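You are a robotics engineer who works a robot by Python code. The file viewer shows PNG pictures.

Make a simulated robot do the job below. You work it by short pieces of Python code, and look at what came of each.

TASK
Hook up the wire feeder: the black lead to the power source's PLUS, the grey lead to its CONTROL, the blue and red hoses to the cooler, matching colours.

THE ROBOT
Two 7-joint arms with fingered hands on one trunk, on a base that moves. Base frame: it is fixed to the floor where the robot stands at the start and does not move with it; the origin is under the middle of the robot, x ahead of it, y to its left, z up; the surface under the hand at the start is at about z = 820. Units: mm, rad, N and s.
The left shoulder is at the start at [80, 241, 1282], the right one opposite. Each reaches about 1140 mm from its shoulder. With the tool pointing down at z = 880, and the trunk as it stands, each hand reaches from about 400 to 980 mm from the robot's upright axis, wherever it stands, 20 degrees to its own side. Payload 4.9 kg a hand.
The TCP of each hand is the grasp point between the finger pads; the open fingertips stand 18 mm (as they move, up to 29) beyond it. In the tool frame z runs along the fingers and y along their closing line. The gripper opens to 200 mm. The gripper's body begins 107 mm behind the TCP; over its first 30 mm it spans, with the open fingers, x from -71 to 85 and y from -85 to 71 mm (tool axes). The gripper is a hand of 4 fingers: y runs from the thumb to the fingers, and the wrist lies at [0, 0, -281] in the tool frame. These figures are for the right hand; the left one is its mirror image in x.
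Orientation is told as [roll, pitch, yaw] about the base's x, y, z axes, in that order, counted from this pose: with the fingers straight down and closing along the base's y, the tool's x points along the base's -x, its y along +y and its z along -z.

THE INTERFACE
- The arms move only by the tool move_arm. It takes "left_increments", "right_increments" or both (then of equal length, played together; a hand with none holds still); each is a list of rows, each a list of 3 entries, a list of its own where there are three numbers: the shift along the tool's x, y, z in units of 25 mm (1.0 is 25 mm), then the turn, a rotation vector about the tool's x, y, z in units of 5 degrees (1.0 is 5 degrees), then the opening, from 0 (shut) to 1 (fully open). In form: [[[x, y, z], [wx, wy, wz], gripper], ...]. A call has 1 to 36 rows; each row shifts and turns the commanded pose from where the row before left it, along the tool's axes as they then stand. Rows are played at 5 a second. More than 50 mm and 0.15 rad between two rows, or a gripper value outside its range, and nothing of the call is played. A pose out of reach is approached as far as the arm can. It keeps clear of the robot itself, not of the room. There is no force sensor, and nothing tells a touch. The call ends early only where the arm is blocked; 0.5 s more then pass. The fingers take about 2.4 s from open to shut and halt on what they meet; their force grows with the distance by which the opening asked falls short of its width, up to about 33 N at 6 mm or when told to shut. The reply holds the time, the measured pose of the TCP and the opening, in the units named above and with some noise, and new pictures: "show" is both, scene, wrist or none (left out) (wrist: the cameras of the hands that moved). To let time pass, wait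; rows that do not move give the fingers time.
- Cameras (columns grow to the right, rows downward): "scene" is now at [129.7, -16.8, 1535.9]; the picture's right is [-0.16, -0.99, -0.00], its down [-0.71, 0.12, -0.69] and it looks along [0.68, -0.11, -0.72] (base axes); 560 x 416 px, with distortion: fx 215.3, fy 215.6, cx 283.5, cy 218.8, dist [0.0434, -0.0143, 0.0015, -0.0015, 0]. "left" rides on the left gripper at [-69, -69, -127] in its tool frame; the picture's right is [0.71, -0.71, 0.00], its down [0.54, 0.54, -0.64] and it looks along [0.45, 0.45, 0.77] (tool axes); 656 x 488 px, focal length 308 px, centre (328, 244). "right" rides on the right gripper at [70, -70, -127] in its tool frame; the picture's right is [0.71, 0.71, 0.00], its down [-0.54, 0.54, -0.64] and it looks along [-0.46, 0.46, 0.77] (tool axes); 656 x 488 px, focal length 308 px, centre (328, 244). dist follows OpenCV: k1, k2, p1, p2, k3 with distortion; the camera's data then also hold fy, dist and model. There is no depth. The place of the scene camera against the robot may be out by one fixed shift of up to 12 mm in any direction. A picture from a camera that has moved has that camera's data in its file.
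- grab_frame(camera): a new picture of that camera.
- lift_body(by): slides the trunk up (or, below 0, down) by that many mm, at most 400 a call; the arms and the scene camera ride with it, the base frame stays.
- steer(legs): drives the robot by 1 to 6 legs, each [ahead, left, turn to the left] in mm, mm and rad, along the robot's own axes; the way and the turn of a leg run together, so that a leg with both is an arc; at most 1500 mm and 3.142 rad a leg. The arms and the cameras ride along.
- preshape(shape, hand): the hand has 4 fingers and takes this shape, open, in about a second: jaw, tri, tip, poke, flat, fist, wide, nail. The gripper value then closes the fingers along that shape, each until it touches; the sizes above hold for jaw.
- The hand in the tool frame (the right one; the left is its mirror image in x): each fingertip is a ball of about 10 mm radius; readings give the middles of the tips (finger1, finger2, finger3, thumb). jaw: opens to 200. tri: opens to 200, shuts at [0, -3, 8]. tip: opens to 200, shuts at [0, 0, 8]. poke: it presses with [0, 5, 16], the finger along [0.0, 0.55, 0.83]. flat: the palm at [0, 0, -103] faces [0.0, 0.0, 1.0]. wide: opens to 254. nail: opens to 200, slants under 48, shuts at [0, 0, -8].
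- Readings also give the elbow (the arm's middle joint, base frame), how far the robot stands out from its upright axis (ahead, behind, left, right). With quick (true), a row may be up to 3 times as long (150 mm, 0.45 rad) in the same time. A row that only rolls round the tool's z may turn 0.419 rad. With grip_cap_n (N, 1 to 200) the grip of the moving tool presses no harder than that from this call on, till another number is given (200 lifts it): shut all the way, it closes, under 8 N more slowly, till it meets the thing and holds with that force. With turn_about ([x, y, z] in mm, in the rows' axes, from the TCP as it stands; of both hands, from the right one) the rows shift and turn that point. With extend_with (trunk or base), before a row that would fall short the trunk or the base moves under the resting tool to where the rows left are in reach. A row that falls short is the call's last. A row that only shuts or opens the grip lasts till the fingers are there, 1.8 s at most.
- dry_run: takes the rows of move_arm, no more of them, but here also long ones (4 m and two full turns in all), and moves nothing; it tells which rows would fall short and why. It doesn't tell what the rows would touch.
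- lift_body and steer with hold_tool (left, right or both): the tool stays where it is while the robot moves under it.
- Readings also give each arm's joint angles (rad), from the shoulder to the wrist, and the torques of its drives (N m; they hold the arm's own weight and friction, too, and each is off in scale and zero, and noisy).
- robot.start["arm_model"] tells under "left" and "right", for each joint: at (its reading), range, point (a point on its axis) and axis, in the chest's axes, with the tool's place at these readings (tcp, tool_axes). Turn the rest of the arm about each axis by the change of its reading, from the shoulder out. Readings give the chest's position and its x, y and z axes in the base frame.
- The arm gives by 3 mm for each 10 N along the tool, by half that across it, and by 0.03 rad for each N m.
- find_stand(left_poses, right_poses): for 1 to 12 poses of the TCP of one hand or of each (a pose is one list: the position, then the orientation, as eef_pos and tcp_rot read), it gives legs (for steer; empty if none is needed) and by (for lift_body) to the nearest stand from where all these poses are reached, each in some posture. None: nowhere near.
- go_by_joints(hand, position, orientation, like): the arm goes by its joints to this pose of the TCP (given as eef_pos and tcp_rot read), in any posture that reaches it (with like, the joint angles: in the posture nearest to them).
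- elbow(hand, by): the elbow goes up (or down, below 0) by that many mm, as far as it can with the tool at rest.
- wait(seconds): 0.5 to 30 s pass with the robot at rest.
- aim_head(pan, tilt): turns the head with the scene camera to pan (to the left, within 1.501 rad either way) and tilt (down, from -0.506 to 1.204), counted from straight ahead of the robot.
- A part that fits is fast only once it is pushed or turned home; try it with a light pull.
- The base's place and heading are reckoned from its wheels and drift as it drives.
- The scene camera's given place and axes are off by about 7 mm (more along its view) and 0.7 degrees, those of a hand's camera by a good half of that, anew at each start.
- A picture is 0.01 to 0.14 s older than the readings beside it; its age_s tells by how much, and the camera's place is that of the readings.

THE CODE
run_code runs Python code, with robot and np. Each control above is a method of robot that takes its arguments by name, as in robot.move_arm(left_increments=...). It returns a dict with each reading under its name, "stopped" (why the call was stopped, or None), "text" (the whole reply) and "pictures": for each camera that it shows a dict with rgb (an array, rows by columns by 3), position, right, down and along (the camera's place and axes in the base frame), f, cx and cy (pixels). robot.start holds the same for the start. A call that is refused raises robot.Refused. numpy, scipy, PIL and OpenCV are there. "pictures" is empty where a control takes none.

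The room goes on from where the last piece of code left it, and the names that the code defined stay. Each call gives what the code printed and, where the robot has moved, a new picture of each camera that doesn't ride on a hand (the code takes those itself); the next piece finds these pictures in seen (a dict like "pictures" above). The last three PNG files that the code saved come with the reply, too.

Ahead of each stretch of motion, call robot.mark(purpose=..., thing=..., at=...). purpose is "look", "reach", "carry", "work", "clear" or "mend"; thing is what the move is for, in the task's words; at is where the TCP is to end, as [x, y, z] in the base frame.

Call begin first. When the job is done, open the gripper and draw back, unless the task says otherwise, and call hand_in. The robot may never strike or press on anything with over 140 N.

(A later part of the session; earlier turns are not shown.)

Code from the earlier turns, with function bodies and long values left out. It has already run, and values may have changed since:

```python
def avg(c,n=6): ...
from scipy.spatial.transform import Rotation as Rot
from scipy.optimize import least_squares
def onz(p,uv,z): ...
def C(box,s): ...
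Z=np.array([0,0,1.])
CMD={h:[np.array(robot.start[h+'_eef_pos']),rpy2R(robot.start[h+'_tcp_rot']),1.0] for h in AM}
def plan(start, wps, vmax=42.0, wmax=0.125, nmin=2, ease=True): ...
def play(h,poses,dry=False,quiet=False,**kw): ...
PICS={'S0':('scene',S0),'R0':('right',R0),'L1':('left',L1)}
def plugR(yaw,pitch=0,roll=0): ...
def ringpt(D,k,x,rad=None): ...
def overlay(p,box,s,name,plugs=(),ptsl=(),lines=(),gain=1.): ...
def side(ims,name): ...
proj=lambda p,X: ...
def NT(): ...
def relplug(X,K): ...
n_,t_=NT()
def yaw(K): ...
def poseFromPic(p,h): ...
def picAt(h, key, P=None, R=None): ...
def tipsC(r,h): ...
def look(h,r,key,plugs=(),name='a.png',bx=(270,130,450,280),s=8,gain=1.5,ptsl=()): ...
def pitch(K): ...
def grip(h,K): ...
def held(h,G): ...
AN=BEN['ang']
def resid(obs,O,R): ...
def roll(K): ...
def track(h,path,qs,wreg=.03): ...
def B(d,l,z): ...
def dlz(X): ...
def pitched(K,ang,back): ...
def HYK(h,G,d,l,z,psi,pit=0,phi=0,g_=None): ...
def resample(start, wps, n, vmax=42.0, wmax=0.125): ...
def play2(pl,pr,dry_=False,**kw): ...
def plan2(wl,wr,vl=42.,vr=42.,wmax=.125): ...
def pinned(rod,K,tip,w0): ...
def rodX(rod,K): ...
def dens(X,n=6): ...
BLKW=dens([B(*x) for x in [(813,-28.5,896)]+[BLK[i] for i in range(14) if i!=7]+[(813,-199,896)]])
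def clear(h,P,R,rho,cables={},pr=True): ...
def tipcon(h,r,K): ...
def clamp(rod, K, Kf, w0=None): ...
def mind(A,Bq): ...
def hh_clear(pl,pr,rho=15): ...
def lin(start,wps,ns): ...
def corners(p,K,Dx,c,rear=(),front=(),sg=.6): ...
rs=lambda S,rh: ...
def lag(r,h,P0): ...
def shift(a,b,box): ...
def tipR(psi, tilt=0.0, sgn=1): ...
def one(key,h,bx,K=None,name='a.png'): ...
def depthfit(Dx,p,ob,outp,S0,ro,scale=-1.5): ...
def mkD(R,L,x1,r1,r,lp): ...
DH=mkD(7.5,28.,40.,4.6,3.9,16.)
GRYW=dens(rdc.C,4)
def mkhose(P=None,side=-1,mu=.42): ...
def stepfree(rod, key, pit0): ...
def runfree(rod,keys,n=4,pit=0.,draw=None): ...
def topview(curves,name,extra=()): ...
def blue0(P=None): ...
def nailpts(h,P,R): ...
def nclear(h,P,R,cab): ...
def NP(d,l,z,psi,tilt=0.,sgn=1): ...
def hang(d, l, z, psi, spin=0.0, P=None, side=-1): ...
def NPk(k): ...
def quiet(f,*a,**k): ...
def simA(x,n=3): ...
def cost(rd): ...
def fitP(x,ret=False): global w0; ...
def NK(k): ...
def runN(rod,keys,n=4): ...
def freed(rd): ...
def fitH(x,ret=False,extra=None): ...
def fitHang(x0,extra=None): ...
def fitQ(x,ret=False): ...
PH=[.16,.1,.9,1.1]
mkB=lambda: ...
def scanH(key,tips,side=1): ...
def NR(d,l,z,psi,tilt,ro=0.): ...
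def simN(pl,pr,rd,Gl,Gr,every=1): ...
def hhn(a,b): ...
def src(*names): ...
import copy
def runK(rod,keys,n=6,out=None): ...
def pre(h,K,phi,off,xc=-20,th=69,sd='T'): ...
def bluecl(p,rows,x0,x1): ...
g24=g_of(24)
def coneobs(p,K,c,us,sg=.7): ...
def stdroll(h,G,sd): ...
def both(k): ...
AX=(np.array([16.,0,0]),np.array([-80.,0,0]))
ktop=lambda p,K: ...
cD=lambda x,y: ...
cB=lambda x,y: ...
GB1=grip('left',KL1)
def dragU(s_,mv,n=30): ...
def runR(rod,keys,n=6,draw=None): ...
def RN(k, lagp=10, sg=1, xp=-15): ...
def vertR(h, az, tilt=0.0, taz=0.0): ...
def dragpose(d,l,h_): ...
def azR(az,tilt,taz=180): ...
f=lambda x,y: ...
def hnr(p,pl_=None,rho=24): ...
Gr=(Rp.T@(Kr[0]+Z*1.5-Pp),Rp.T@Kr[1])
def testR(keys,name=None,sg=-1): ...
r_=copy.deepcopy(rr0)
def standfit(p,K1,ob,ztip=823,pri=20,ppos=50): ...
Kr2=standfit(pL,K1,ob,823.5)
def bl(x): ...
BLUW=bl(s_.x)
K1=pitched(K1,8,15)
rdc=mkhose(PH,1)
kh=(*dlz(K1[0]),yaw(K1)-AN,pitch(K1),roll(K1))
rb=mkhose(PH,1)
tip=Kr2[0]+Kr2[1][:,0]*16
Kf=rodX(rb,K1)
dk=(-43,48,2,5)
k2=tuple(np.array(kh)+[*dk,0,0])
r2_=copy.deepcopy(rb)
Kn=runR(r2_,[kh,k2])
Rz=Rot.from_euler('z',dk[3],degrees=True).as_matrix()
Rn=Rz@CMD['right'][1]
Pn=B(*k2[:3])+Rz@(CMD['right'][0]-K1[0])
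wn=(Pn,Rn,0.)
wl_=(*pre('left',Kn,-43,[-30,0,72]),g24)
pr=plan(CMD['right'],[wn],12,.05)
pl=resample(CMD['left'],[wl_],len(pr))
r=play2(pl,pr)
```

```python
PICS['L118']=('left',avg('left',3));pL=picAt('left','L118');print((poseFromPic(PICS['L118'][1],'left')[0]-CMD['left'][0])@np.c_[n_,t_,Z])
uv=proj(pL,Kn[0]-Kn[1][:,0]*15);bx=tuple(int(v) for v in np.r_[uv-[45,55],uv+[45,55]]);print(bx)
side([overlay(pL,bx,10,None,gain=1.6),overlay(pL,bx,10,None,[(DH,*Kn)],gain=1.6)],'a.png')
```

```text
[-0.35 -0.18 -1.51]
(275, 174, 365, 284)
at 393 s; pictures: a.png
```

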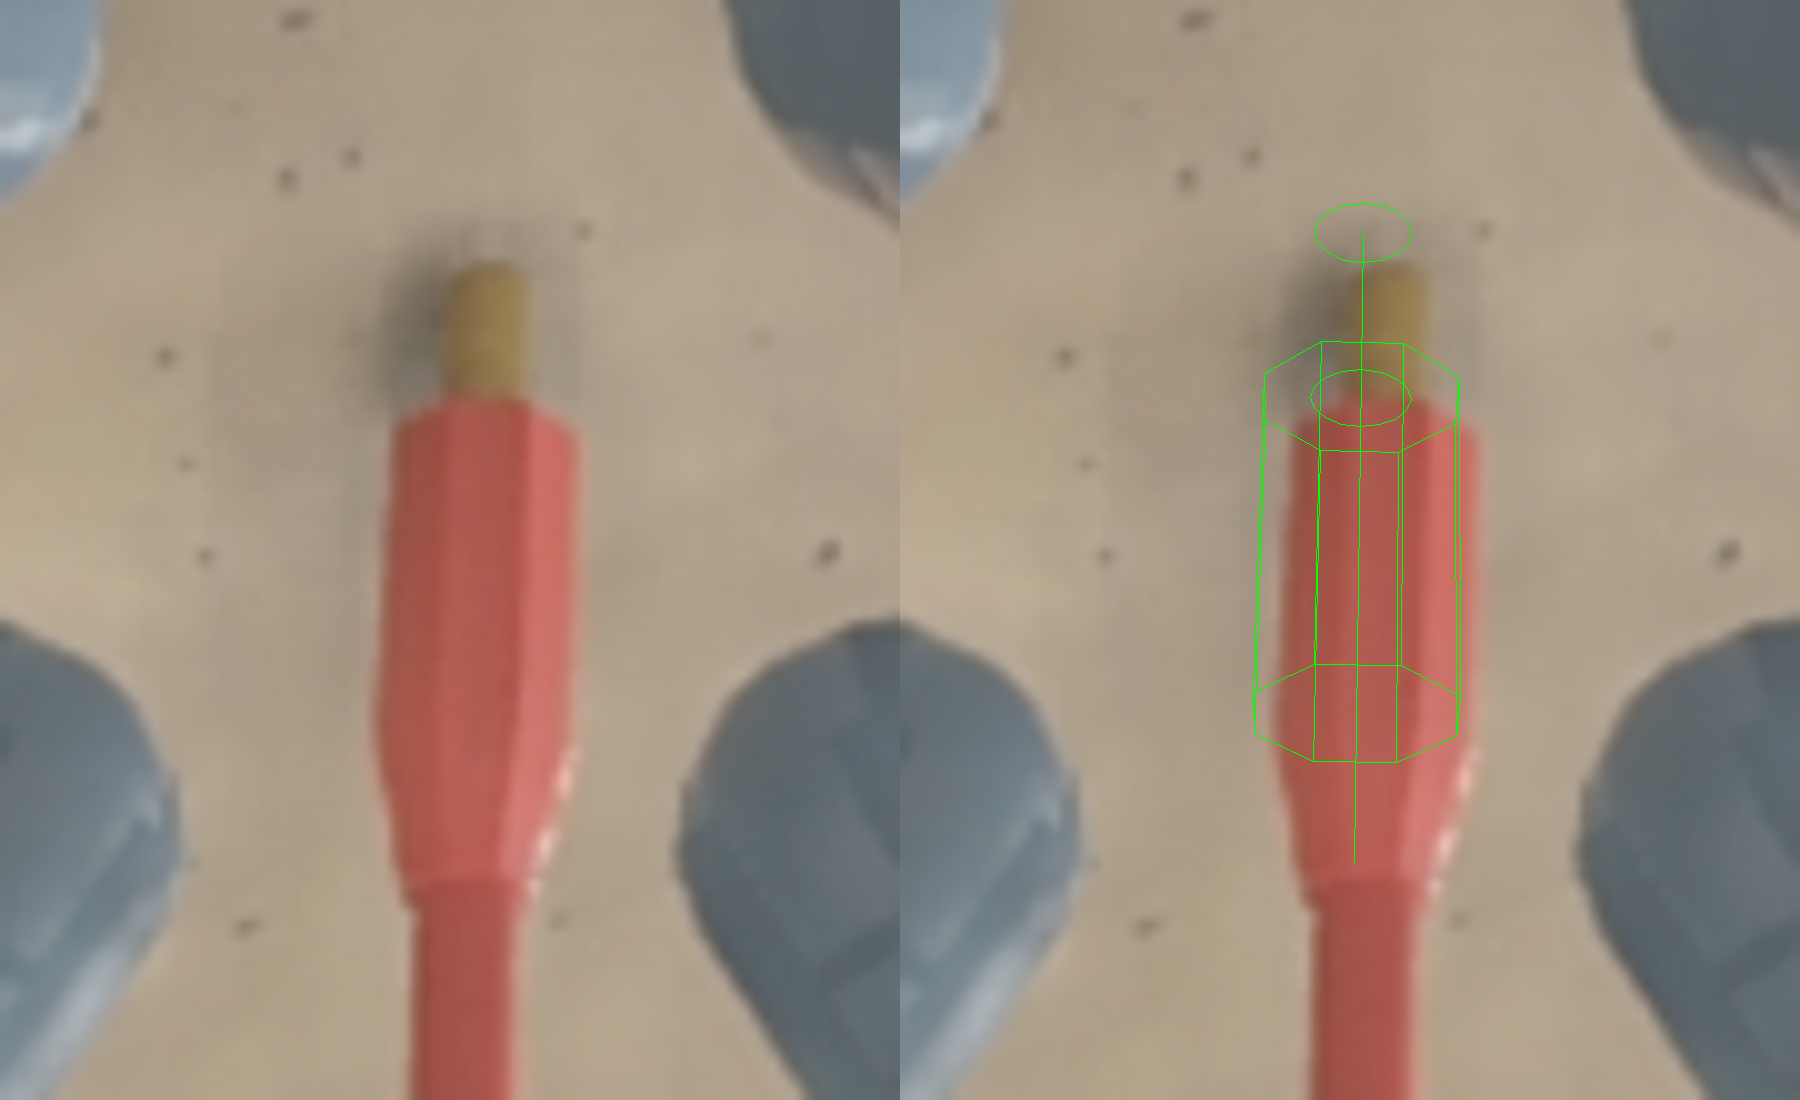

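```python
c=C(bx,10);tipX=onz(pL,c(488,285),825);K1_=(tipX-Kn[1][:,0]*16,Kn[1])
ob=corners(pL,K1_,DH,c,rear=[(374,725),(576,735),(512,705)],front=[(447,399),(528,400),(582,432),(392,430)],sg=.6)+coneobs(pL,K1_,c,[(445,878),(498,878)],.8)
ob+=[(pL,AX,c(*u),.4) for u in ((487,340),(466,950),(463,1070))]
Kr2=standfit(pL,K1_,ob,824.7)
K1=pitched(held('right',Gr),8,15);clamp(rdc,K1,Kr2,r2_.w);hose=dens(rdc.C,4)
phi=-42
wps=[(*pre('left',Kr2,phi,[-28,0,38]),g24),(*pre('left',Kr2,phi,[-21,0,4]),g24),(*pre('left',Kr2,phi,[0,0,0]),g24)]
ps=plan(CMD['left'],wps,17,.1)
for p in ps:
    c_=clear('left',p[0],p[1],24,{'grey':GRYW,'blue':BLUW,'hose':hose,'plug':np.array([Kr2[0]+Kr2[1][:,0]*x for x in range(-34,1,4)])},False);print(dlz(p[0]).round(),{k:round(v) for k,v in c_.items()},'hh %.0f'%hnr(CMD['right'],p))
x=play('left',ps,True)
if 'every row' in x['text']: r=play('left',ps)
```

```text
3.5 [ 508.9 -267.5  837.5] head 131.0 pitch -55.0 roll -90.9
[ 468. -296.  912.] {'bench': 62, 'box': 278, 'grey': 124, 'blue': 79, 'hose': 35, 'plug': 40, 'black': 130} hh 71
[ 479. -293.  908.] {'bench': 57, 'box': 269, 'grey': 115, 'blue': 72, 'hose': 25, 'plug': 31, 'black': 120} hh 67
[ 491. -291.  901.] {'bench': 51, 'box': 256, 'grey': 105, 'blue': 61, 'hose': 15, 'plug': 23, 'black': 109} hh 61
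[ 504. -290.  895.] {'bench': 45, 'box': 243, 'grey': 96, 'blue': 49, 'hose': 9, 'plug': 18, 'black': 100} hh 56
[ 516. -290.  887.] {'bench': 37, 'box': 231, 'grey': 88, 'blue': 36, 'hose': 12, 'plug': 19, 'black': 92} hh 53
[ 521. -286.  875.] {'bench': 25, 'box': 226, 'grey': 81, 'blue': 26, 'hose': 11, 'plug': 19, 'black': 83} hh 59
[ 519. -282.  865.] {'bench': 15, 'box': 228, 'grey': 77, 'blue': 22, 'hose': 9, 'plug': 18, 'black': 79} hh 66
[ 517. -279.  861.] {'bench': 11, 'box': 230, 'grey': 76, 'blue': 22, 'hose': 9, 'plug': 18, 'black': 77} hh 70
8 ['every row is in reach']
left t 394.8 stopped None pos [ 561.8 -156.8  859.1] err [-1.23 -2.71 -2.15] rot err deg [ 0.37 -0.13  0.06] w 48.5
  q [0.244, 1.187, -2.124, 1.829, 1.133, -1.583, 0.806] elbow [557.3, 109.9, 1293.7] chest z 1481.0
  tips [[-33.0, -0.1, 7.5], [0.1, 34.0, 7.4], [33.4, 0.5, 8.6], [-0.1, -33.3, 8.1]]
at 395 s; pictures: scene
```

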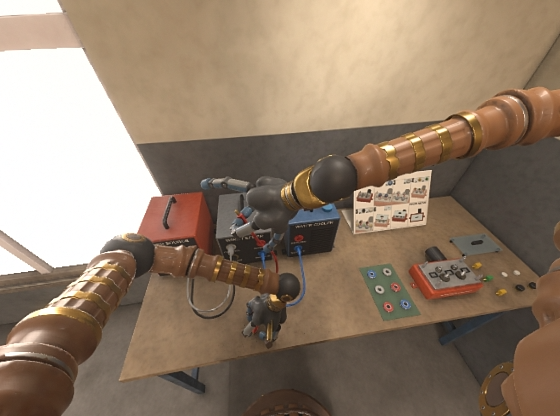

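```python
pL=look('left',r,'L119',[(DH,*Kr2)],'a.png',bx=(260,130,400,300),s=6)
```

```text
cam-derived err [-0.81 -2.56 -1.85]
at 397 s; pictures: a.png
```

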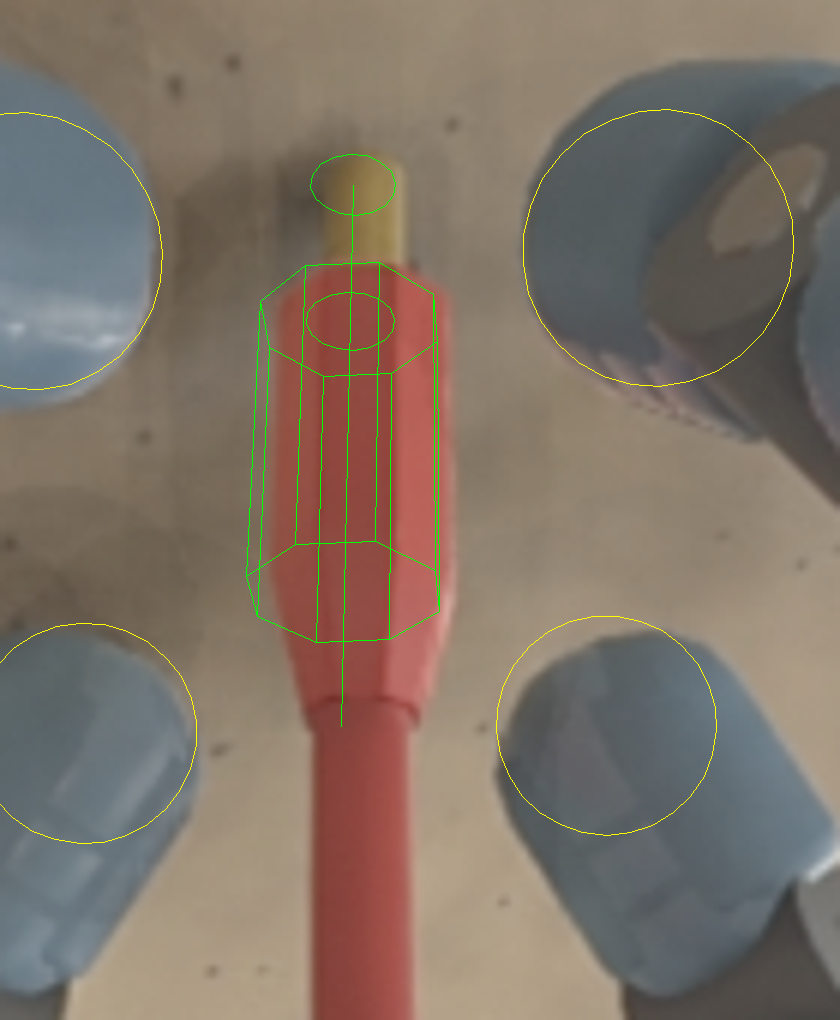

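```python
Pg=CMD['left'][0]+pL['right']*1.2;Rg=CMD['left'][1]
r=play('left',[(Pg,Rg,g24),(Pg,Rg,0.)],grip_cap_n=16)
Kr2=(Kr2[0]+pL['right']*1.5,Kr2[1]);tipcon('left',r,Kr2)
```

```text
left t 402.1 stopped None pos [ 562.1 -155.2  861. ] err [-0.91 -2.21 -0.71] rot err deg [ 0.37 -0.13  0.06] w 8.7
  q [0.25, 1.19, -2.124, 1.834, 1.134, -1.583, 0.806] elbow [559.7, 115.3, 1296.3] chest z 1481.0
  tips [[-16.1, -0.6, 7.7], [0.3, 18.5, 8.2], [14.6, -0.2, 8.4], [-0.1, -13.3, 7.9]]
  tips x [-16.  -24.6 -23.3 -16.7] radial [15.8 18.1 14.  12.7]
at 402 s; pictures: scene
```

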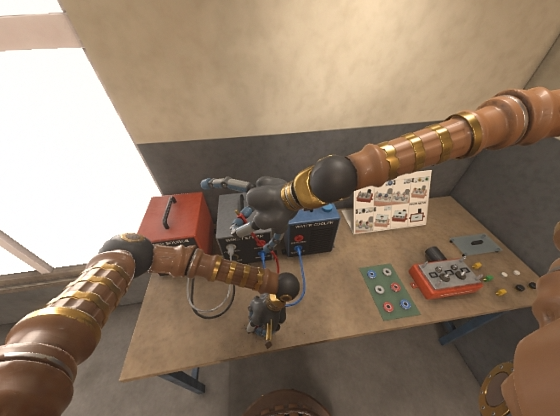

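```python
PICS['L120']=('left',avg('left',3));pL=picAt('left','L120');bx=(270,130,390,290)
Kg=held('left',GB1)
side([overlay(pL,bx,7,None,gain=1.6),overlay(pL,bx,7,None,[(DH,*Kg)],gain=1.6)],'a.png')
```

```text
at 402 s; pictures: a.png
```

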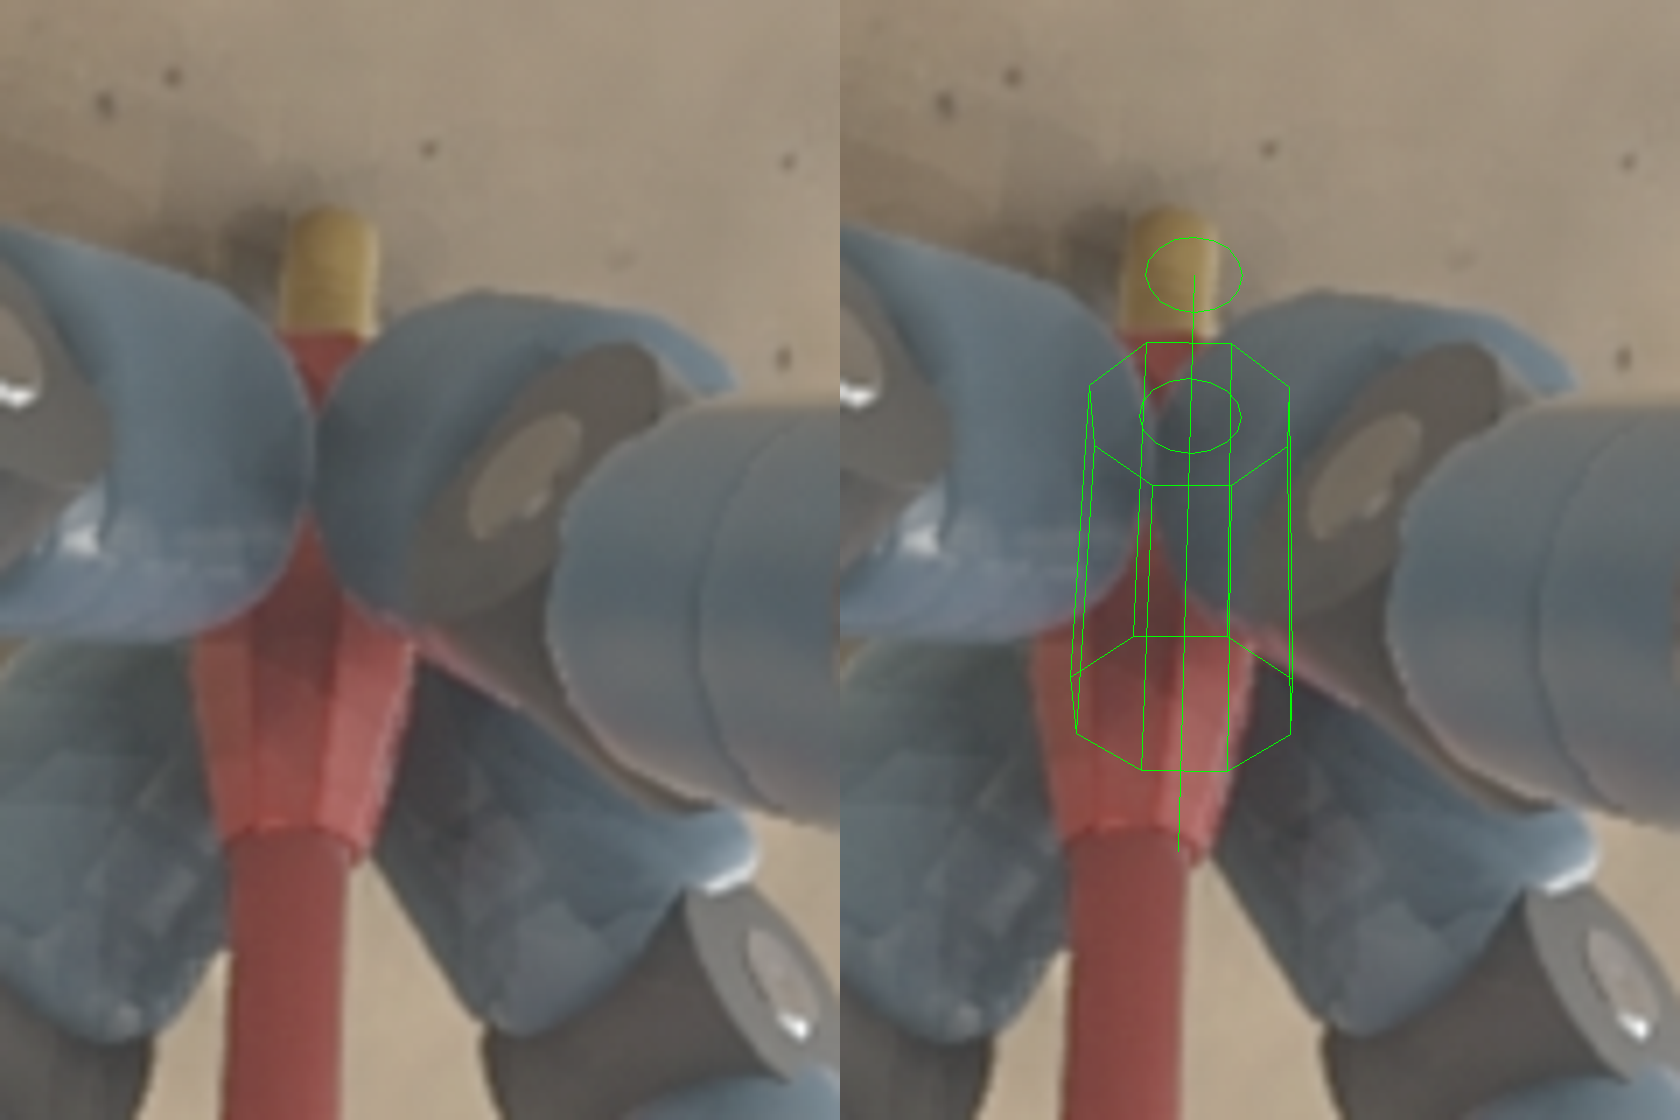

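```python
c=C(bx,7);T=tipsC(r,'left');K1_=Kr2
ob=corners(pL,K1_,DH,lambda x,y:c(x+40,y),rear=[(190,668),(415,668),(253,650),(337,650)],front=[(283,333),(368,334)],sg=.8);ob=[(o[0],o[1],(o[2][0]-40/7,o[2][1]),o[3]) for o in ob]
ob+=[(o[0],o[1],(o[2][0]-40/7,o[2][1]),o[3]) for o in coneobs(pL,K1_,lambda x,y:c(x+40,y),[(260,828),(318,828)],.5)]
ob+=[(pL,AX,c(*u),.4) for u in ((330,270),(290,900),(287,1000))]
def f(x):
    R=K1_[1]@Rot.from_rotvec(np.radians(x[3:])).as_matrix();O=K1_[0]+K1_[1]@x[:3];t=relplug(T,(O,R));rr=np.hypot(t[:,1],t[:,2])
    return np.r_[resid(ob,O,R*.985),(rr-rr.mean())/1.5,x[3:]/8,x[:3]/np.array([1.5,3,3])]
s_=least_squares(f,np.zeros(6));x=s_.x;Kr2=(K1_[0]+K1_[1]@x[:3],K1_[1]@Rot.from_rotvec(np.radians(x[3:])).as_matrix())
print(round(s_.cost,1),x.round(1),dlz(Kr2[0]).round(1),'head %.1f pitch %.1f roll %.1f'%(yaw(Kr2)-AN,pitch(Kr2),roll(Kr2)));tipcon('left',r,Kr2)
GR2=grip('left',Kr2);print('angle',np.degrees(np.arccos(GR2[1][2,0])),stdroll('left',GR2,'T'))
Gr=grip('right',pitched(held('right',Gr),6,15))
def NRr(d,l,z,psi,tilt,ro=0.):
    R=plugR(AN+psi,tilt,ro)@np.diag([-1.,1,-1]);return (B(d,l,z)+R[:,2]*7.5,R,0.)
print(dlz(CMD['right'][0]-CMD['right'][1][:,2]*7.5),np.abs(NRr(0,0,0,59,50)[1]-CMD['right'][1]).max())
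def simR(pl,pr,rd,every=1):
    for a,b in list(zip(pl,pr))[::every]:
        Kl=(a[0]+a[1]@GR2[0],a[1]@GR2[1]);Kr_=(b[0]+b[1]@Gr[0],b[1]@Gr[1]);clamp(rd,Kr_,Kl);Cc=dens(rd.C[1:-1],3)
        cl=clear('left',a[0],a[1],12,{'g':GRYW,'b':BLUW,'h':Cc},False)
        print(dlz(Kl[0]).round(),dlz(Kr_[0]).round(),'M',rd.M.round(3),rd.M2.round(2),'F %.2f'%np.linalg.norm(rd.F),'hose-blue %.0f loops %.0f mind %.0f'%(mind(Cc,BLUW)-8,mind(Cc,np.r_[BLKW,GRYW])-8,dlz(Cc)[:,0].min()),'R',nclear('right',b[0],b[1],{'b':BLUW,'h':Cc}),'L',{k:round(v) for k,v in cl.items() if k!='black'},'hh %.0f'%hnr(b,a,12))
wl=[HYK('left',GR2,525,-272,880,125,-54,-88),HYK('left',GR2,590,-290,960,85,-42,-72),HYK('left',GR2,670,-330,1000,40,-25,-52),HYK('left',GR2,715,-365,1000,12,-12,-38)]
wr=[NRr(650,-420,1320,52,48),NRr(660,-580,1200,28,38,8),NRr(655,-650,1010,-5,20,15),NRr(655,-660,875,-20,2,14),NRr(655,-660,846,-20,0,12)]
pl,pr=plan2(wl,wr,33,33,.1);print(len(pl))
rd=copy.deepcopy(rdc);simR(pl,pr,rd,2);simR(pl[-1:],pr[-1:],rd)
x=play2(pl,pr,True)
```

```text
56.5 [ 0.7  1.8  0.8 -0.3 -1.5 -3.8] [ 509.3 -267.4  836.4] head 133.6 pitch -51.2 roll -89.1
  tips x [-16.2 -26.3 -24.3 -16.5] radial [16.  14.6 14.4 15.6]
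angle 24.89137898472003 (np.float64(-49.01745473792609), np.float64(-1.3211415024509847), np.float64(9.856918988547159))
[ 625.21 -293.48 1327.01] 5.551115123125783e-16
30
[ 513. -269.  849.] [ 632. -297. 1339.] M [-0.01 -0.03  0.01] [ 0.  0. -0.] F 0.51 hose-blue 76 loops 129 mind 540 R {'bench': 392, 'b': 339, 'h': 17} L {'bench': 30, 'box': 230, 'g': 81, 'b': 35, 'h': 11} hh 58
[ 530. -273.  888.] [ 643. -343. 1337.] M [-0.01 -0.02  0.02] [ 0.    0.   -0.02] F 0.34 hose-blue 92 loops 136 mind 551 R {'bench': 391, 'b': 338, 'h': 16} L {'bench': 71, 'box': 216, 'g': 92, 'b': 63, 'h': 9} hh 43
[ 544. -277.  912.] [ 653. -393. 1334.] M [-0.01 -0.02  0.01] [ 0.    0.01 -0.03] F 0.32 hose-blue 103 loops 143 mind 560 R {'bench': 389, 'b': 328, 'h': 15} L {'bench': 94, 'box': 201, 'g': 99, 'b': 76, 'h': 7} hh 56
[ 557. -280.  930.] [ 659. -442. 1324.] M [-0.01 -0.03  0.01] [ 0.    0.   -0.04] F 0.32 hose-blue 112 loops 151 mind 568 R {'bench': 381, 'b': 320, 'h': 14} L {'bench': 110, 'box': 190, 'g': 99, 'b': 83, 'h': 8} hh 81
[ 569. -283.  943.] [ 664. -487. 1299.] M [-0.01 -0.03  0.01] [ 0.    0.   -0.04] F 0.30 hose-blue 119 loops 158 mind 574 R {'bench': 360, 'b': 305, 'h': 14} L {'bench': 122, 'box': 181, 'g': 100, 'b': 89, 'h': 8} hh 74
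[ 583. -288.  955.] [ 668. -526. 1267.] M [-0.01 -0.03  0.  ] [ 0.   -0.   -0.05] F 0.27 hose-blue 123 loops 166 mind 561 R {'bench': 332, 'b': 289, 'h': 15} L {'bench': 133, 'box': 174, 'g': 104, 'b': 94, 'h': 8} hh 69
[ 598. -293.  966.] [ 670. -561. 1229.] M [-0.01 -0.03 -0.  ] [ 0.   -0.01 -0.05] F 0.25 hose-blue 117 loops 172 mind 546 R {'bench': 299, 'b': 273, 'h': 15} L {'bench': 143, 'box': 169, 'g': 111, 'b': 99, 'h': 8} hh 74
[ 614. -299.  976.] [ 670. -590. 1186.] M [-0.01 -0.03 -0.01] [ 0.   -0.02 -0.06] F 0.22 hose-blue 111 loops 178 mind 528 R {'bench': 263, 'b': 255, 'h': 15} L {'bench': 152, 'box': 166, 'g': 118, 'b': 102, 'h': 8} hh 87
[ 628. -306.  985.] [ 670. -613. 1140.] M [-0.01 -0.03 -0.01] [ 0.01 -0.02 -0.06] F 0.19 hose-blue 107 loops 184 mind 511 R {'bench': 225, 'b': 235, 'h': 15} L {'bench': 160, 'box': 152, 'g': 125, 'b': 106, 'h': 9} hh 105
[ 643. -314.  992.] [ 669. -632. 1093.] M [-0.01 -0.02 -0.01] [ 0.01 -0.03 -0.06] F 0.16 hose-blue 103 loops 188 mind 498 R {'bench': 187, 'b': 213, 'h': 13} L {'bench': 166, 'box': 140, 'g': 129, 'b': 108, 'h': 9} hh 119
[ 658. -322.  998.] [ 669. -646. 1044.] M [-0.   -0.02 -0.01] [ 0.01 -0.04 -0.05] F 0.14 hose-blue 96 loops 190 mind 490 R {'bench': 149, 'b': 192, 'h': 12} L {'bench': 170, 'box': 131, 'g': 134, 'b': 110, 'h': 10} hh 126
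[ 673. -332. 1000.] [ 669. -655.  994.] M [ 0.   -0.01 -0.02] [ 0.01 -0.04 -0.05] F 0.12 hose-blue 87 loops 191 mind 486 R {'bench': 112, 'b': 159, 'h': 10} L {'bench': 172, 'box': 123, 'g': 139, 'b': 109, 'h': 11} hh 136
[ 688. -343. 1002.] [ 669. -660.  951.] M [ 0.   -0.01 -0.02] [ 0.01 -0.05 -0.04] F 0.11 hose-blue 78 loops 191 mind 486 R {'bench': 83, 'b': 137, 'h': 9} L {'bench': 171, 'box': 117, 'g': 145, 'b': 107, 'h': 12} hh 148
[ 702. -353. 1002.] [ 669. -664.  901.] M [ 0.01 -0.01 -0.02] [ 0.01 -0.05 -0.03] F 0.12 hose-blue 66 loops 191 mind 490 R {'bench': 51, 'b': 119, 'h': 8} L {'bench': 168, 'box': 109, 'g': 151, 'b': 104, 'h': 12} hh 164
[ 713. -363. 1000.] [ 669. -665.  856.] M [ 0.01 -0.   -0.03] [ 0.01 -0.06 -0.03] F 0.15 hose-blue 51 loops 190 mind 498 R {'bench': 15, 'b': 103, 'h': 11} L {'bench': 164, 'box': 102, 'g': 154, 'b': 101, 'h': 10} hh 178
[ 715. -365. 1000.] [ 669. -665.  847.] M [ 0.01 -0.   -0.03] [ 0.01 -0.06 -0.02] F 0.17 hose-blue 48 loops 190 mind 500 R {'bench': 8, 'b': 101, 'h': 12} L {'bench': 163, 'box': 101, 'g': 154, 'b': 101, 'h': 10} hh 179
30 ['every row is in reach']
at 402 s; pictures: scene
```

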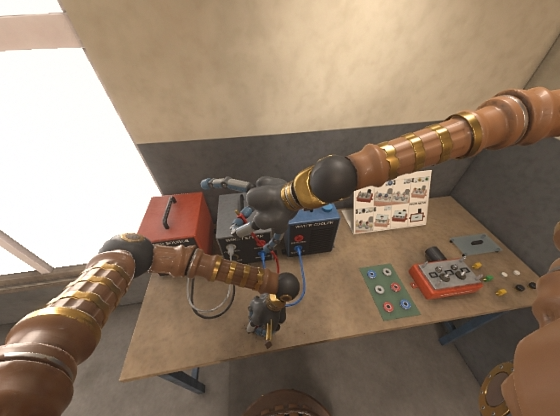

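```python
Kl=(pl[-1][0]+pl[-1][1]@GR2[0],pl[-1][1]@GR2[1]);Kr_=(pr[-1][0]+pr[-1][1]@Gr[0],pr[-1][1]@Gr[1]);tp=Kr_[0]+Kr_[1][:,0]*10;tp[2]=826
rf=mkhose(PH,-1);pinned(rf,Kl,tp,np.zeros((21,3)));rf.step(Kl);Kf=rodX(rf,Kl);print(dlz(Kf[0]).round(),yaw(Kf)-AN,pitch(Kf),roll(Kf),'blue %.0f'%(mind(dens(rf.X,3),BLUW)-8))
qL=np.array(r['left_joint angles']);trl=track('left',[p[:2] for p in pl],qL);print('left at lay-down',trl[-1][0].round(2),'mg %.2f'%min(t[1] for t in trl),dlz(trl[-1][3]).round())
trr=track('right',[p[:2] for p in pr],np.array(r['right_joint angles']));print('right',trr[-1][0].round(2),'mg %.2f'%min(t[1] for t in trr),dlz(trr[-1][3]).round())
kl0=(715,-365,1000,12,-12,-38)
for ks in ([(725,-400,1110,10,-18,-32),(730,-450,1195,8,-22,-28)],[(720,-400,1110,12,-18,-32),(715,-440,1200,15,-22,-25)],[(720,-410,1110,5,-18,-35),(710,-470,1200,0,-20,-35)]):
    r3=copy.deepcopy(rf);K3=runR(r3,[kl0]+ks);wL=HYK('left',GR2,*ks[-1]);t3=track('left',[p[:2] for p in lin(pl[-1],[wL],[5])],trl[-1][0])
    print('  left q',t3[-1][0].round(2),'mg %.2f e %.1f'%(t3[-1][1],t3[-1][2]))
    for off in ([-28,0,42],[0,0,0]):
        p=pre('right',K3,32,off,sd='R');c_=clear('right',p[0],p[1],24,{'blue':BLUW,'hose':dens(r3.X[:-4],3)},False);print('   ',dlz(p[0]).round(),{k:round(v) for k,v in c_.items()},'hh %.0f'%hh_clear(wL,p,20))
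```

```text
[ 670. -660.  828.] -46.20473043131152 0.567235822777792 55.15522367019501 blue 48
left at lay-down [-0.08  1.52 -2.28  1.91  0.69 -1.72 -1.57] mg 0.29 [ 611. -153. 1433.]
right [ 1.19  1.24 -2.14  1.76  1.2  -0.93 -0.5 ] mg 0.08 [ 352. -941. 1313.]
(725, -400, 1110, 10, -18, -32) free [ 662. -650.  830.] head -50 pitch -22 roll 67 M [ 0.02 -0.07 -0.03] N 0.07 loops 189 blue 46
(730, -450, 1195, 8, -22, -28) free [ 629. -620.  835.] head -48 pitch -49 roll 73 M [ 0.02 -0.08 -0.03] N 0.01 loops 272 blue 69
  left q [-0.1   1.84 -1.98  1.89  1.14 -1.68 -2.04] mg 0.32 e 0.0
    [ 606. -631.  902.] {'bench': 50, 'box': 165, 'blue': 89, 'hose': 16, 'black': 357} hh 97
    [ 617. -610.  858.] {'bench': 5, 'box': 154, 'blue': 46, 'hose': 7, 'black': 331} hh 113
(720, -400, 1110, 12, -18, -32) free [ 664. -654.  830.] head -49 pitch -22 roll 67 M [ 0.02 -0.07 -0.03] N 0.07 loops 189 blue 47
(715, -440, 1200, 15, -22, -25) free [ 629. -617.  835.] head -42 pitch -51 roll 73 M [ 0.02 -0.08 -0.03] N 0.01 loops 274 blue 75
  left q [-0.16  1.88 -2.02  1.84  1.26 -1.71 -1.98] mg 0.29 e 0.0
    [ 610. -632.  902.] {'bench': 51, 'box': 157, 'blue': 91, 'hose': 16, 'black': 358} hh 95
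    [ 617. -608.  858.] {'bench': 7, 'box': 150, 'blue': 47, 'hose': 7, 'black': 330} hh 110
(720, -410, 1110, 5, -18, -35) free [ 654. -645.  830.] head -49 pitch -22 roll 68 M [ 0.02 -0.07 -0.03] N 0.07 loops 190 blue 47
(710, -470, 1200, 0, -20, -35) free [ 586. -625.  835.] head -56 pitch -49 roll 76 M [ 0.02 -0.07 -0.04] N 0.02 loops 272 blue 73
  left q [-0.05  1.82 -1.94  2.01  1.01 -1.65 -1.97] mg 0.34 e 0.0
    [ 562. -631.  902.] {'bench': 49, 'box': 214, 'blue': 101, 'hose': 17, 'black': 365} hh 102
    [ 576. -612.  857.] {'bench': 5, 'box': 200, 'blue': 58, 'hose': 8, 'black': 340} hh 119
at 402 s; pictures: none, as the robot has not moved
```

```python
wr[-1]=NRr(655,-660,843,-20,0,11)
pl,pr=plan2(wl,wr,33,33,.1);pr=pr[:-1]+lin(pr[-2],[pr[-1]],[2]);pl=pl+[pl[-1]]
x=play2(pl,pr,True)
if 'every row' in x['text']:
    robot.mark(purpose='carry',thing='red hose',at=[float(v) for v in wr[-1][0]])
    # caps stay as they are: left 16, right 8
    r=play2(pl,pr)
```

```text
31 ['every row is in reach']
left t 408.8 stopped None pos [ 752.5 -206.4 1011.5] err [-0.87  0.02  0.7 ] rot err deg [ 0.18 -0.3   0.2 ] w 7.5
  q [-0.168, 1.623, -2.375, 1.929, 0.798, -1.651, -1.454] elbow [629.3, -44.6, 1470.5] chest z 1477.0
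  tips [[-14.4, 1.3, 6.8], [-0.3, 16.4, 9.0], [14.8, 0.0, 6.6], [0.4, -12.2, 8.0]]
right t 408.8 stopped None pos [ 785.8 -491.5  836.9] err [1.28 0.42 1.26] rot err deg [-0.14 -0.21 -0.07] w 10.0
  q [1.164, 1.286, -2.176, 1.787, 1.192, -0.899, -0.44] elbow [565.6, -831.8, 1328.5] chest z 1477.0
  tips [[115.7, 0.1, 7.7], [-0.1, 13.5, -9.9], [-114.9, 0.5, 6.0], [0.2, -12.5, -7.8]]
at 409 s; pictures: scene
```

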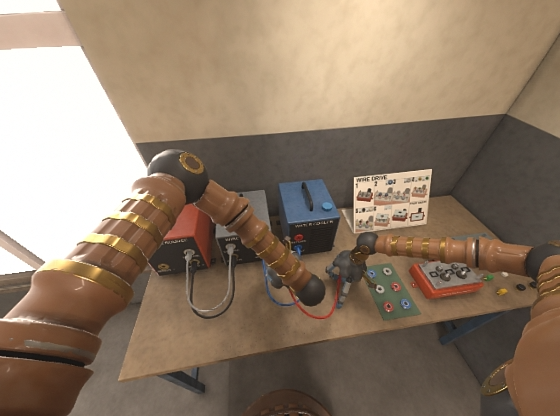

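```python
a,b=both('121')
side([overlay(a,(0,0,656,488),1.4,None,gain=1.2),overlay(b,(0,0,656,488),1.4,None,[(DH,*held('right',Gr))],gain=1.2)],'a.png')
overlay(a,(270,130,390,290),6,'b.png',gain=1.6)
```

```text
left [-0.2 -0.2 -0.1]
right [0.9 1.5 2.9]
at 412 s; pictures: a.png, b.png
```

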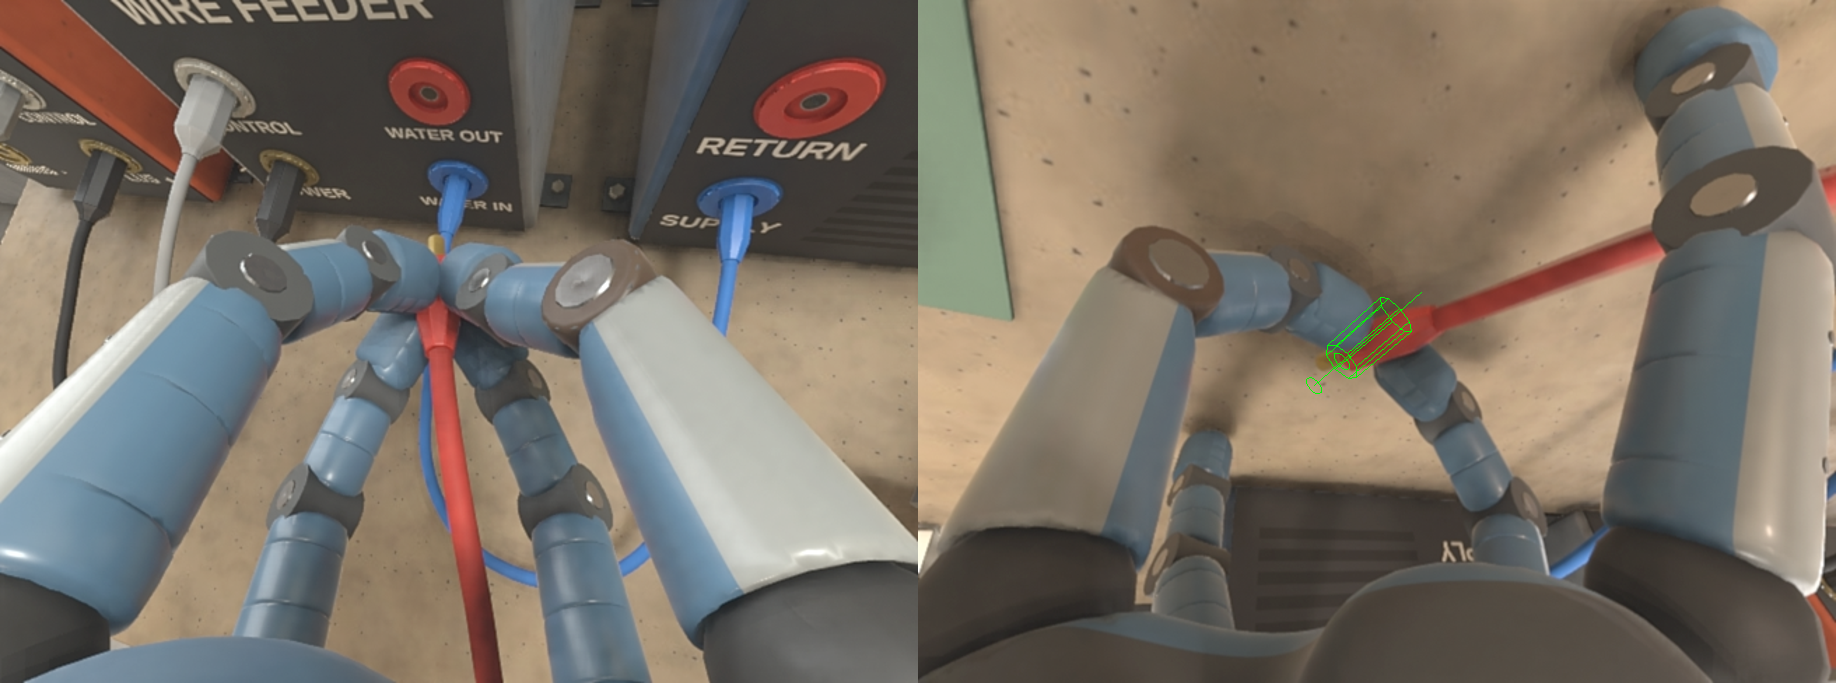

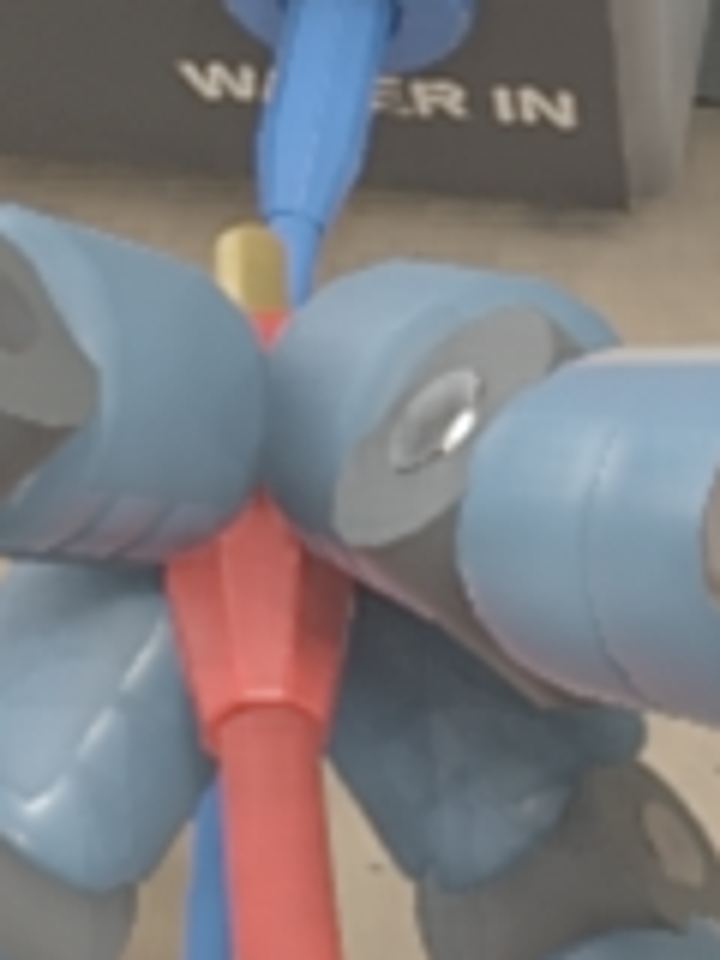

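```python
c=C((270,130),6);T=tipsC(r,'left');K0=held('left',GR2)
def gripfit(p,K0,ob,T,pri=12):
    def f(x):
        R=K0[1]@Rot.from_rotvec(np.radians(x[3:])).as_matrix();O=K0[0]+K0[1]@x[:3];t=relplug(T,(O,R));rr=np.hypot(t[:,1],t[:,2])
        return np.r_[resid(ob,O,R*.985),(rr-rr.mean())/1.5,x[3:]/pri,x[:3]/np.array([2,4,4])]
    s_=least_squares(f,np.zeros(6));x=s_.x;K=(K0[0]+K0[1]@x[:3],K0[1]@Rot.from_rotvec(np.radians(x[3:])).as_matrix())
    print(round(s_.cost,1),x.round(1),dlz(K[0]).round(1),'head %.1f pitch %.1f roll %.1f'%(yaw(K)-AN,pitch(K),roll(K)));return K
def topk(p,K,x,rad=None):
    U=np.array([proj(p,K[0]+K[1]@ringpt(DH,k,x,rad)) for k in range(8)]);o=np.argsort(U[:,1])[:4];return o[np.argsort(U[o,0])]
k4=topk(a,K0,-28)
ob=[(a,ringpt(DH,k,-28),c(*u),.7) for k,u in zip(k4,[(165,590),(223,565),(303,565),(353,595)])]+[(a,ringpt(DH,k,-40,4.6),c(*u),.5) for k,u in zip(k4[1:3],[(243,703),(290,703)])]
ob+=[(a,(ringpt(DH,k4[1],0),ringpt(DH,k4[2],0)),c(268,313),.4)]+[(a,AX,c(*u),.4) for u in ((251,270),(273,780))]
Kl=gripfit(a,K0,ob,T);tipcon('left',r,Kl);GR2=grip('left',Kl);print(np.degrees(np.arccos(GR2[1][2,0])),stdroll('left',GR2,'T'))
w1=NRr(655,-662,885,-20,0,8);w1=(w1[0],w1[1],.22);w2=NRr(630,-690,1005,-24,0,0);w2=(w2[0],w2[1],.3)
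st=(CMD['right'][0],CMD['right'][1],.22)
print([round(hnr(w,None,12)) for w in (w1,w2)],clear('right',w2[0],w2[1],85,{'blue':BLUW},False))
ps=[st]+plan(st,[w1,w2]);x=play('right',ps,True)
if 'every row' in x['text']:
    robot.mark(purpose='clear',thing='red hose',at=[float(v) for v in w2[0]])
    r=play('right',ps);r=robot.preshape(shape='jaw',hand='right');CMD['right'][2]=1.
```

```text
9.4 [-3.1  4.  -1.2  6.   4.3 11.1] [ 710.9 -363.4  997.3] head 19.1 pitch -21.8 roll -29.9
  tips x [-16.9 -19.7 -23.1 -17.1] radial [14.8 13.  14.4 15.5]
14.236821610128429 (np.float64(-43.368102216779704), np.float64(3.2667124246053234), np.float64(-1.1334907567525876))
[168, 159] {'bench': np.float64(158.53242414012766), 'box': np.float64(86.29358005783334), 'blue': np.float64(116.51809641084529), 'black': np.float64(376.8308018224247)}
7 ['every row is in reach']
right t 417.8 stopped None pos [ 768.9 -528.9 1001.4] err [ 2.07 -0.66  3.9 ] rot err deg [-0.13 -0.09  0.43] w 57.8
  q [1.18, 1.555, -2.037, 2.063, 1.314, -1.171, -0.22] elbow [579.4, -855.1, 1454.5] chest z 1481.2
  tips [[146.1, 0.3, -13.1], [0.7, 40.4, 0.2], [-146.1, -1.1, -13.1], [-0.1, -39.3, -1.4]]
at 419 s; pictures: scene
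```

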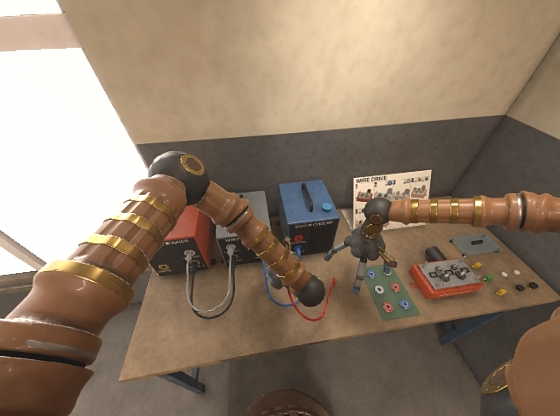

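```python
a,b=both('122');pS=avg('scene',3)
Kl=held('left',GR2);rf=mkhose(PH,-1);pinned(rf,Kl,tp,np.zeros((21,3)));rf.step(Kl)
side([overlay(b,(0,0,656,488),1.5,None,ptsl=rf.X),overlay(pS,(250,220,400,340),6,None,ptsl=rf.X)],'a.png')
```

```text
left [-0.2 -0.1 -0.1]
right [1.6 0.4 3.5]
at 422 s; pictures: a.png
```

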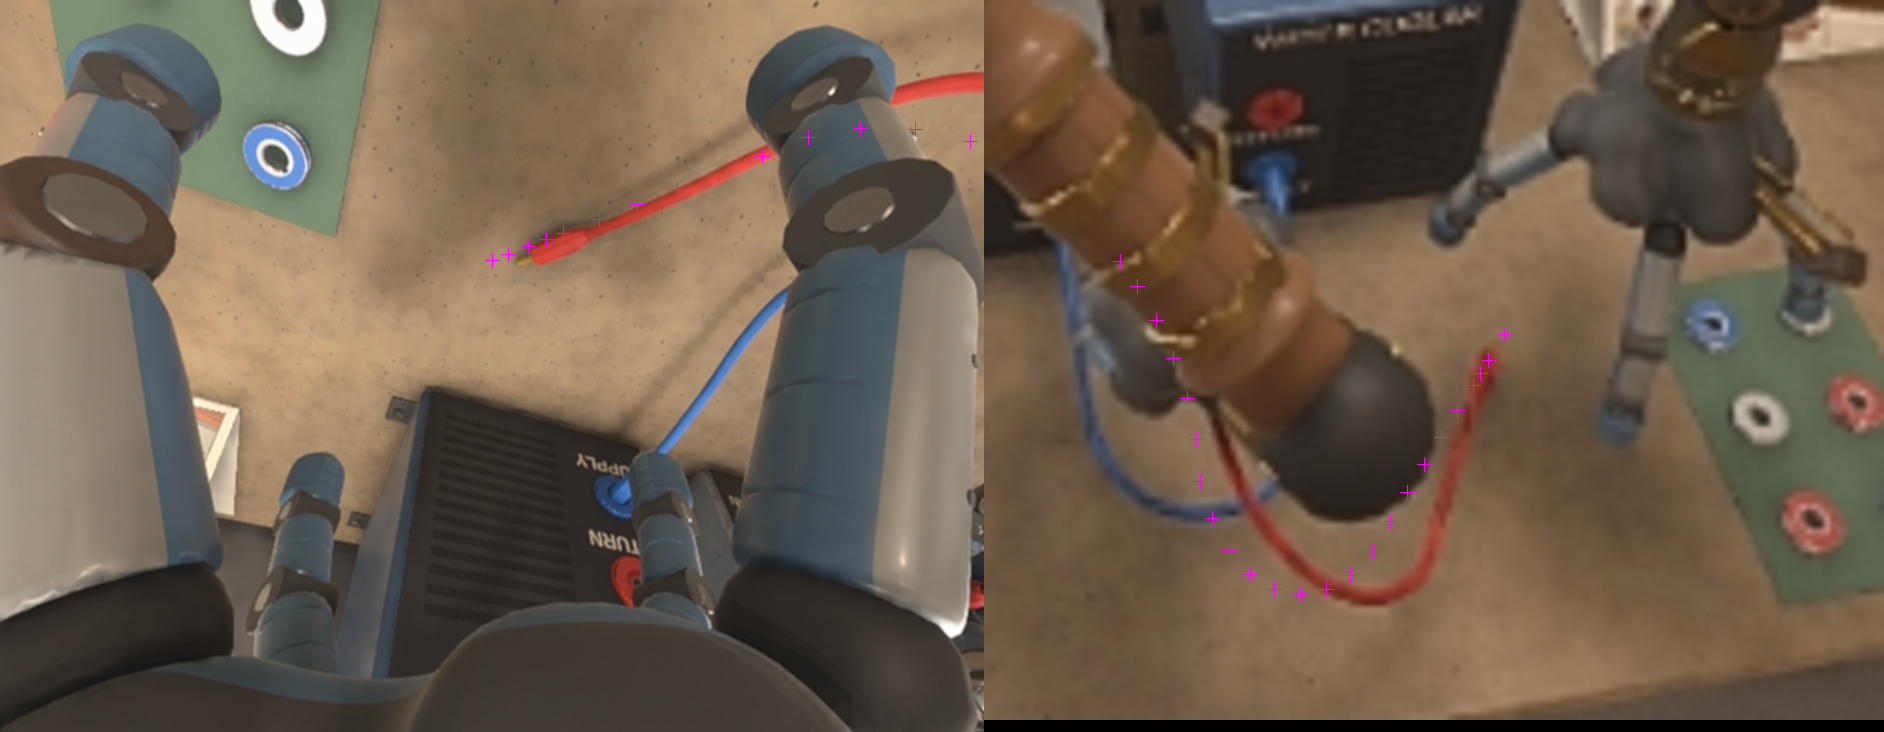

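```python
tp=onz(b,(515/1.5,264/1.5),826);print(dlz(tp))
rf=mkhose(PH,-1);pinned(rf,Kl,tp,np.zeros((21,3)));rf.step(Kl);Kf=rodX(rf,Kl);print(dlz(Kf[0]).round(),yaw(Kf)-AN,pitch(Kf),roll(Kf))
kl0=(*dlz(Kl[0]),yaw(Kl)-AN,pitch(Kl),roll(Kl));qL=np.array(r['left_joint angles']);qR=np.array(r['right_joint angles'])
for ks in ([(720,-410,1110,18,-20,-28),(720,-470,1215,16,-18,-26)],[(720,-420,1110,18,-20,-28),(720,-490,1225,16,-15,-26)]):
    r3=copy.deepcopy(rf);K3=runR(r3,[kl0]+ks,8);wL=HYK('left',GR2,*ks[-1]);t3=track('left',[p[:2] for p in lin(CMD['left'],[wL],[5])],qL)
    print('  left q',t3[-1][0].round(2),'mg %.2f e %.1f'%(t3[-1][1],t3[-1][2]))
    ph=roll(K3)-45
    for off in ([-30,0,85],[-28,0,42],[0,0,0]):
        p=pre('right',K3,ph,off,sd='R');c_=clear('right',p[0],p[1],24,{'blue':BLUW,'hose':dens(r3.X[:-4],3)},False);t4=track('right',[q[:2] for q in lin(CMD['right'],[(*p,0)],[6])],qR)
        print('   ',dlz(p[0]).round(),{k:round(v) for k,v in c_.items()},'hh %.0f'%hh_clear(wL,p,20),t4[-1][0].round(2),'%.2f'%t4[-1][1])
```

```text
[ 676.26 -651.65  826.  ]
[ 668. -644.  828.] -42.70646054694097 0.2802031640483167 58.22011783454915
(720, -410, 1110, 18, -20, -28) free [ 669. -646.  831.] head -41 pitch -24 roll 66 M [ 0.02 -0.07 -0.03] N 0.09 loops 191 blue 64
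(720, -470, 1215, 16, -18, -26) free [ 633. -640.  836.] head -42 pitch -53 roll 76 M [ 0.02 -0.08 -0.03] N 0.00 loops 284 blue 88
  left q [-0.24  1.9  -2.12  1.91  1.06 -1.73 -1.77] mg 0.26 e 0.0
    [ 622. -691.  927.] {'bench': 76, 'box': 146, 'blue': 150, 'hose': 53, 'black': 420} hh 92 [ 1.33  1.35 -2.22  2.18  0.59 -1.11  0.05] 0.34
    [ 616. -655.  903.] {'bench': 53, 'box': 149, 'blue': 110, 'hose': 17, 'black': 381} hh 81 [ 1.3   1.25 -2.24  2.17  0.51 -1.18  0.07] 0.33
    [ 621. -631.  859.] {'bench': 9, 'box': 143, 'blue': 67, 'hose': 7, 'black': 353} hh 98 [ 1.29  1.13 -2.25  2.08  0.44 -1.19  0.04] 0.31
(720, -420, 1110, 18, -20, -28) free [ 669. -646.  831.] head -38 pitch -25 roll 66 M [ 0.02 -0.07 -0.03] N 0.10 loops 192 blue 65
(720, -490, 1225, 16, -15, -26) free [ 630. -656.  836.] head -43 pitch -54 roll 77 M [ 0.02 -0.08 -0.03] N 0.00 loops 293 blue 95
  left q [-0.31  1.92 -2.16  1.87  1.07 -1.75 -1.76] mg 0.25 e 0.0
    [ 617. -708.  926.] {'bench': 76, 'box': 157, 'blue': 166, 'hose': 53, 'black': 439} hh 91 [ 1.38  1.35 -2.22  2.18  0.6  -1.09  0.05] 0.34
    [ 612. -672.  903.] {'bench': 53, 'box': 154, 'blue': 125, 'hose': 17, 'black': 400} hh 80 [ 1.35  1.26 -2.24  2.17  0.53 -1.16  0.08] 0.33
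    [ 619. -647.  859.] {'bench': 9, 'box': 147, 'blue': 84, 'hose': 8, 'black': 370} hh 96 [ 1.33  1.13 -2.25  2.08  0.46 -1.17  0.05] 0.32
at 422 s; pictures: none, as the robot has not moved
```

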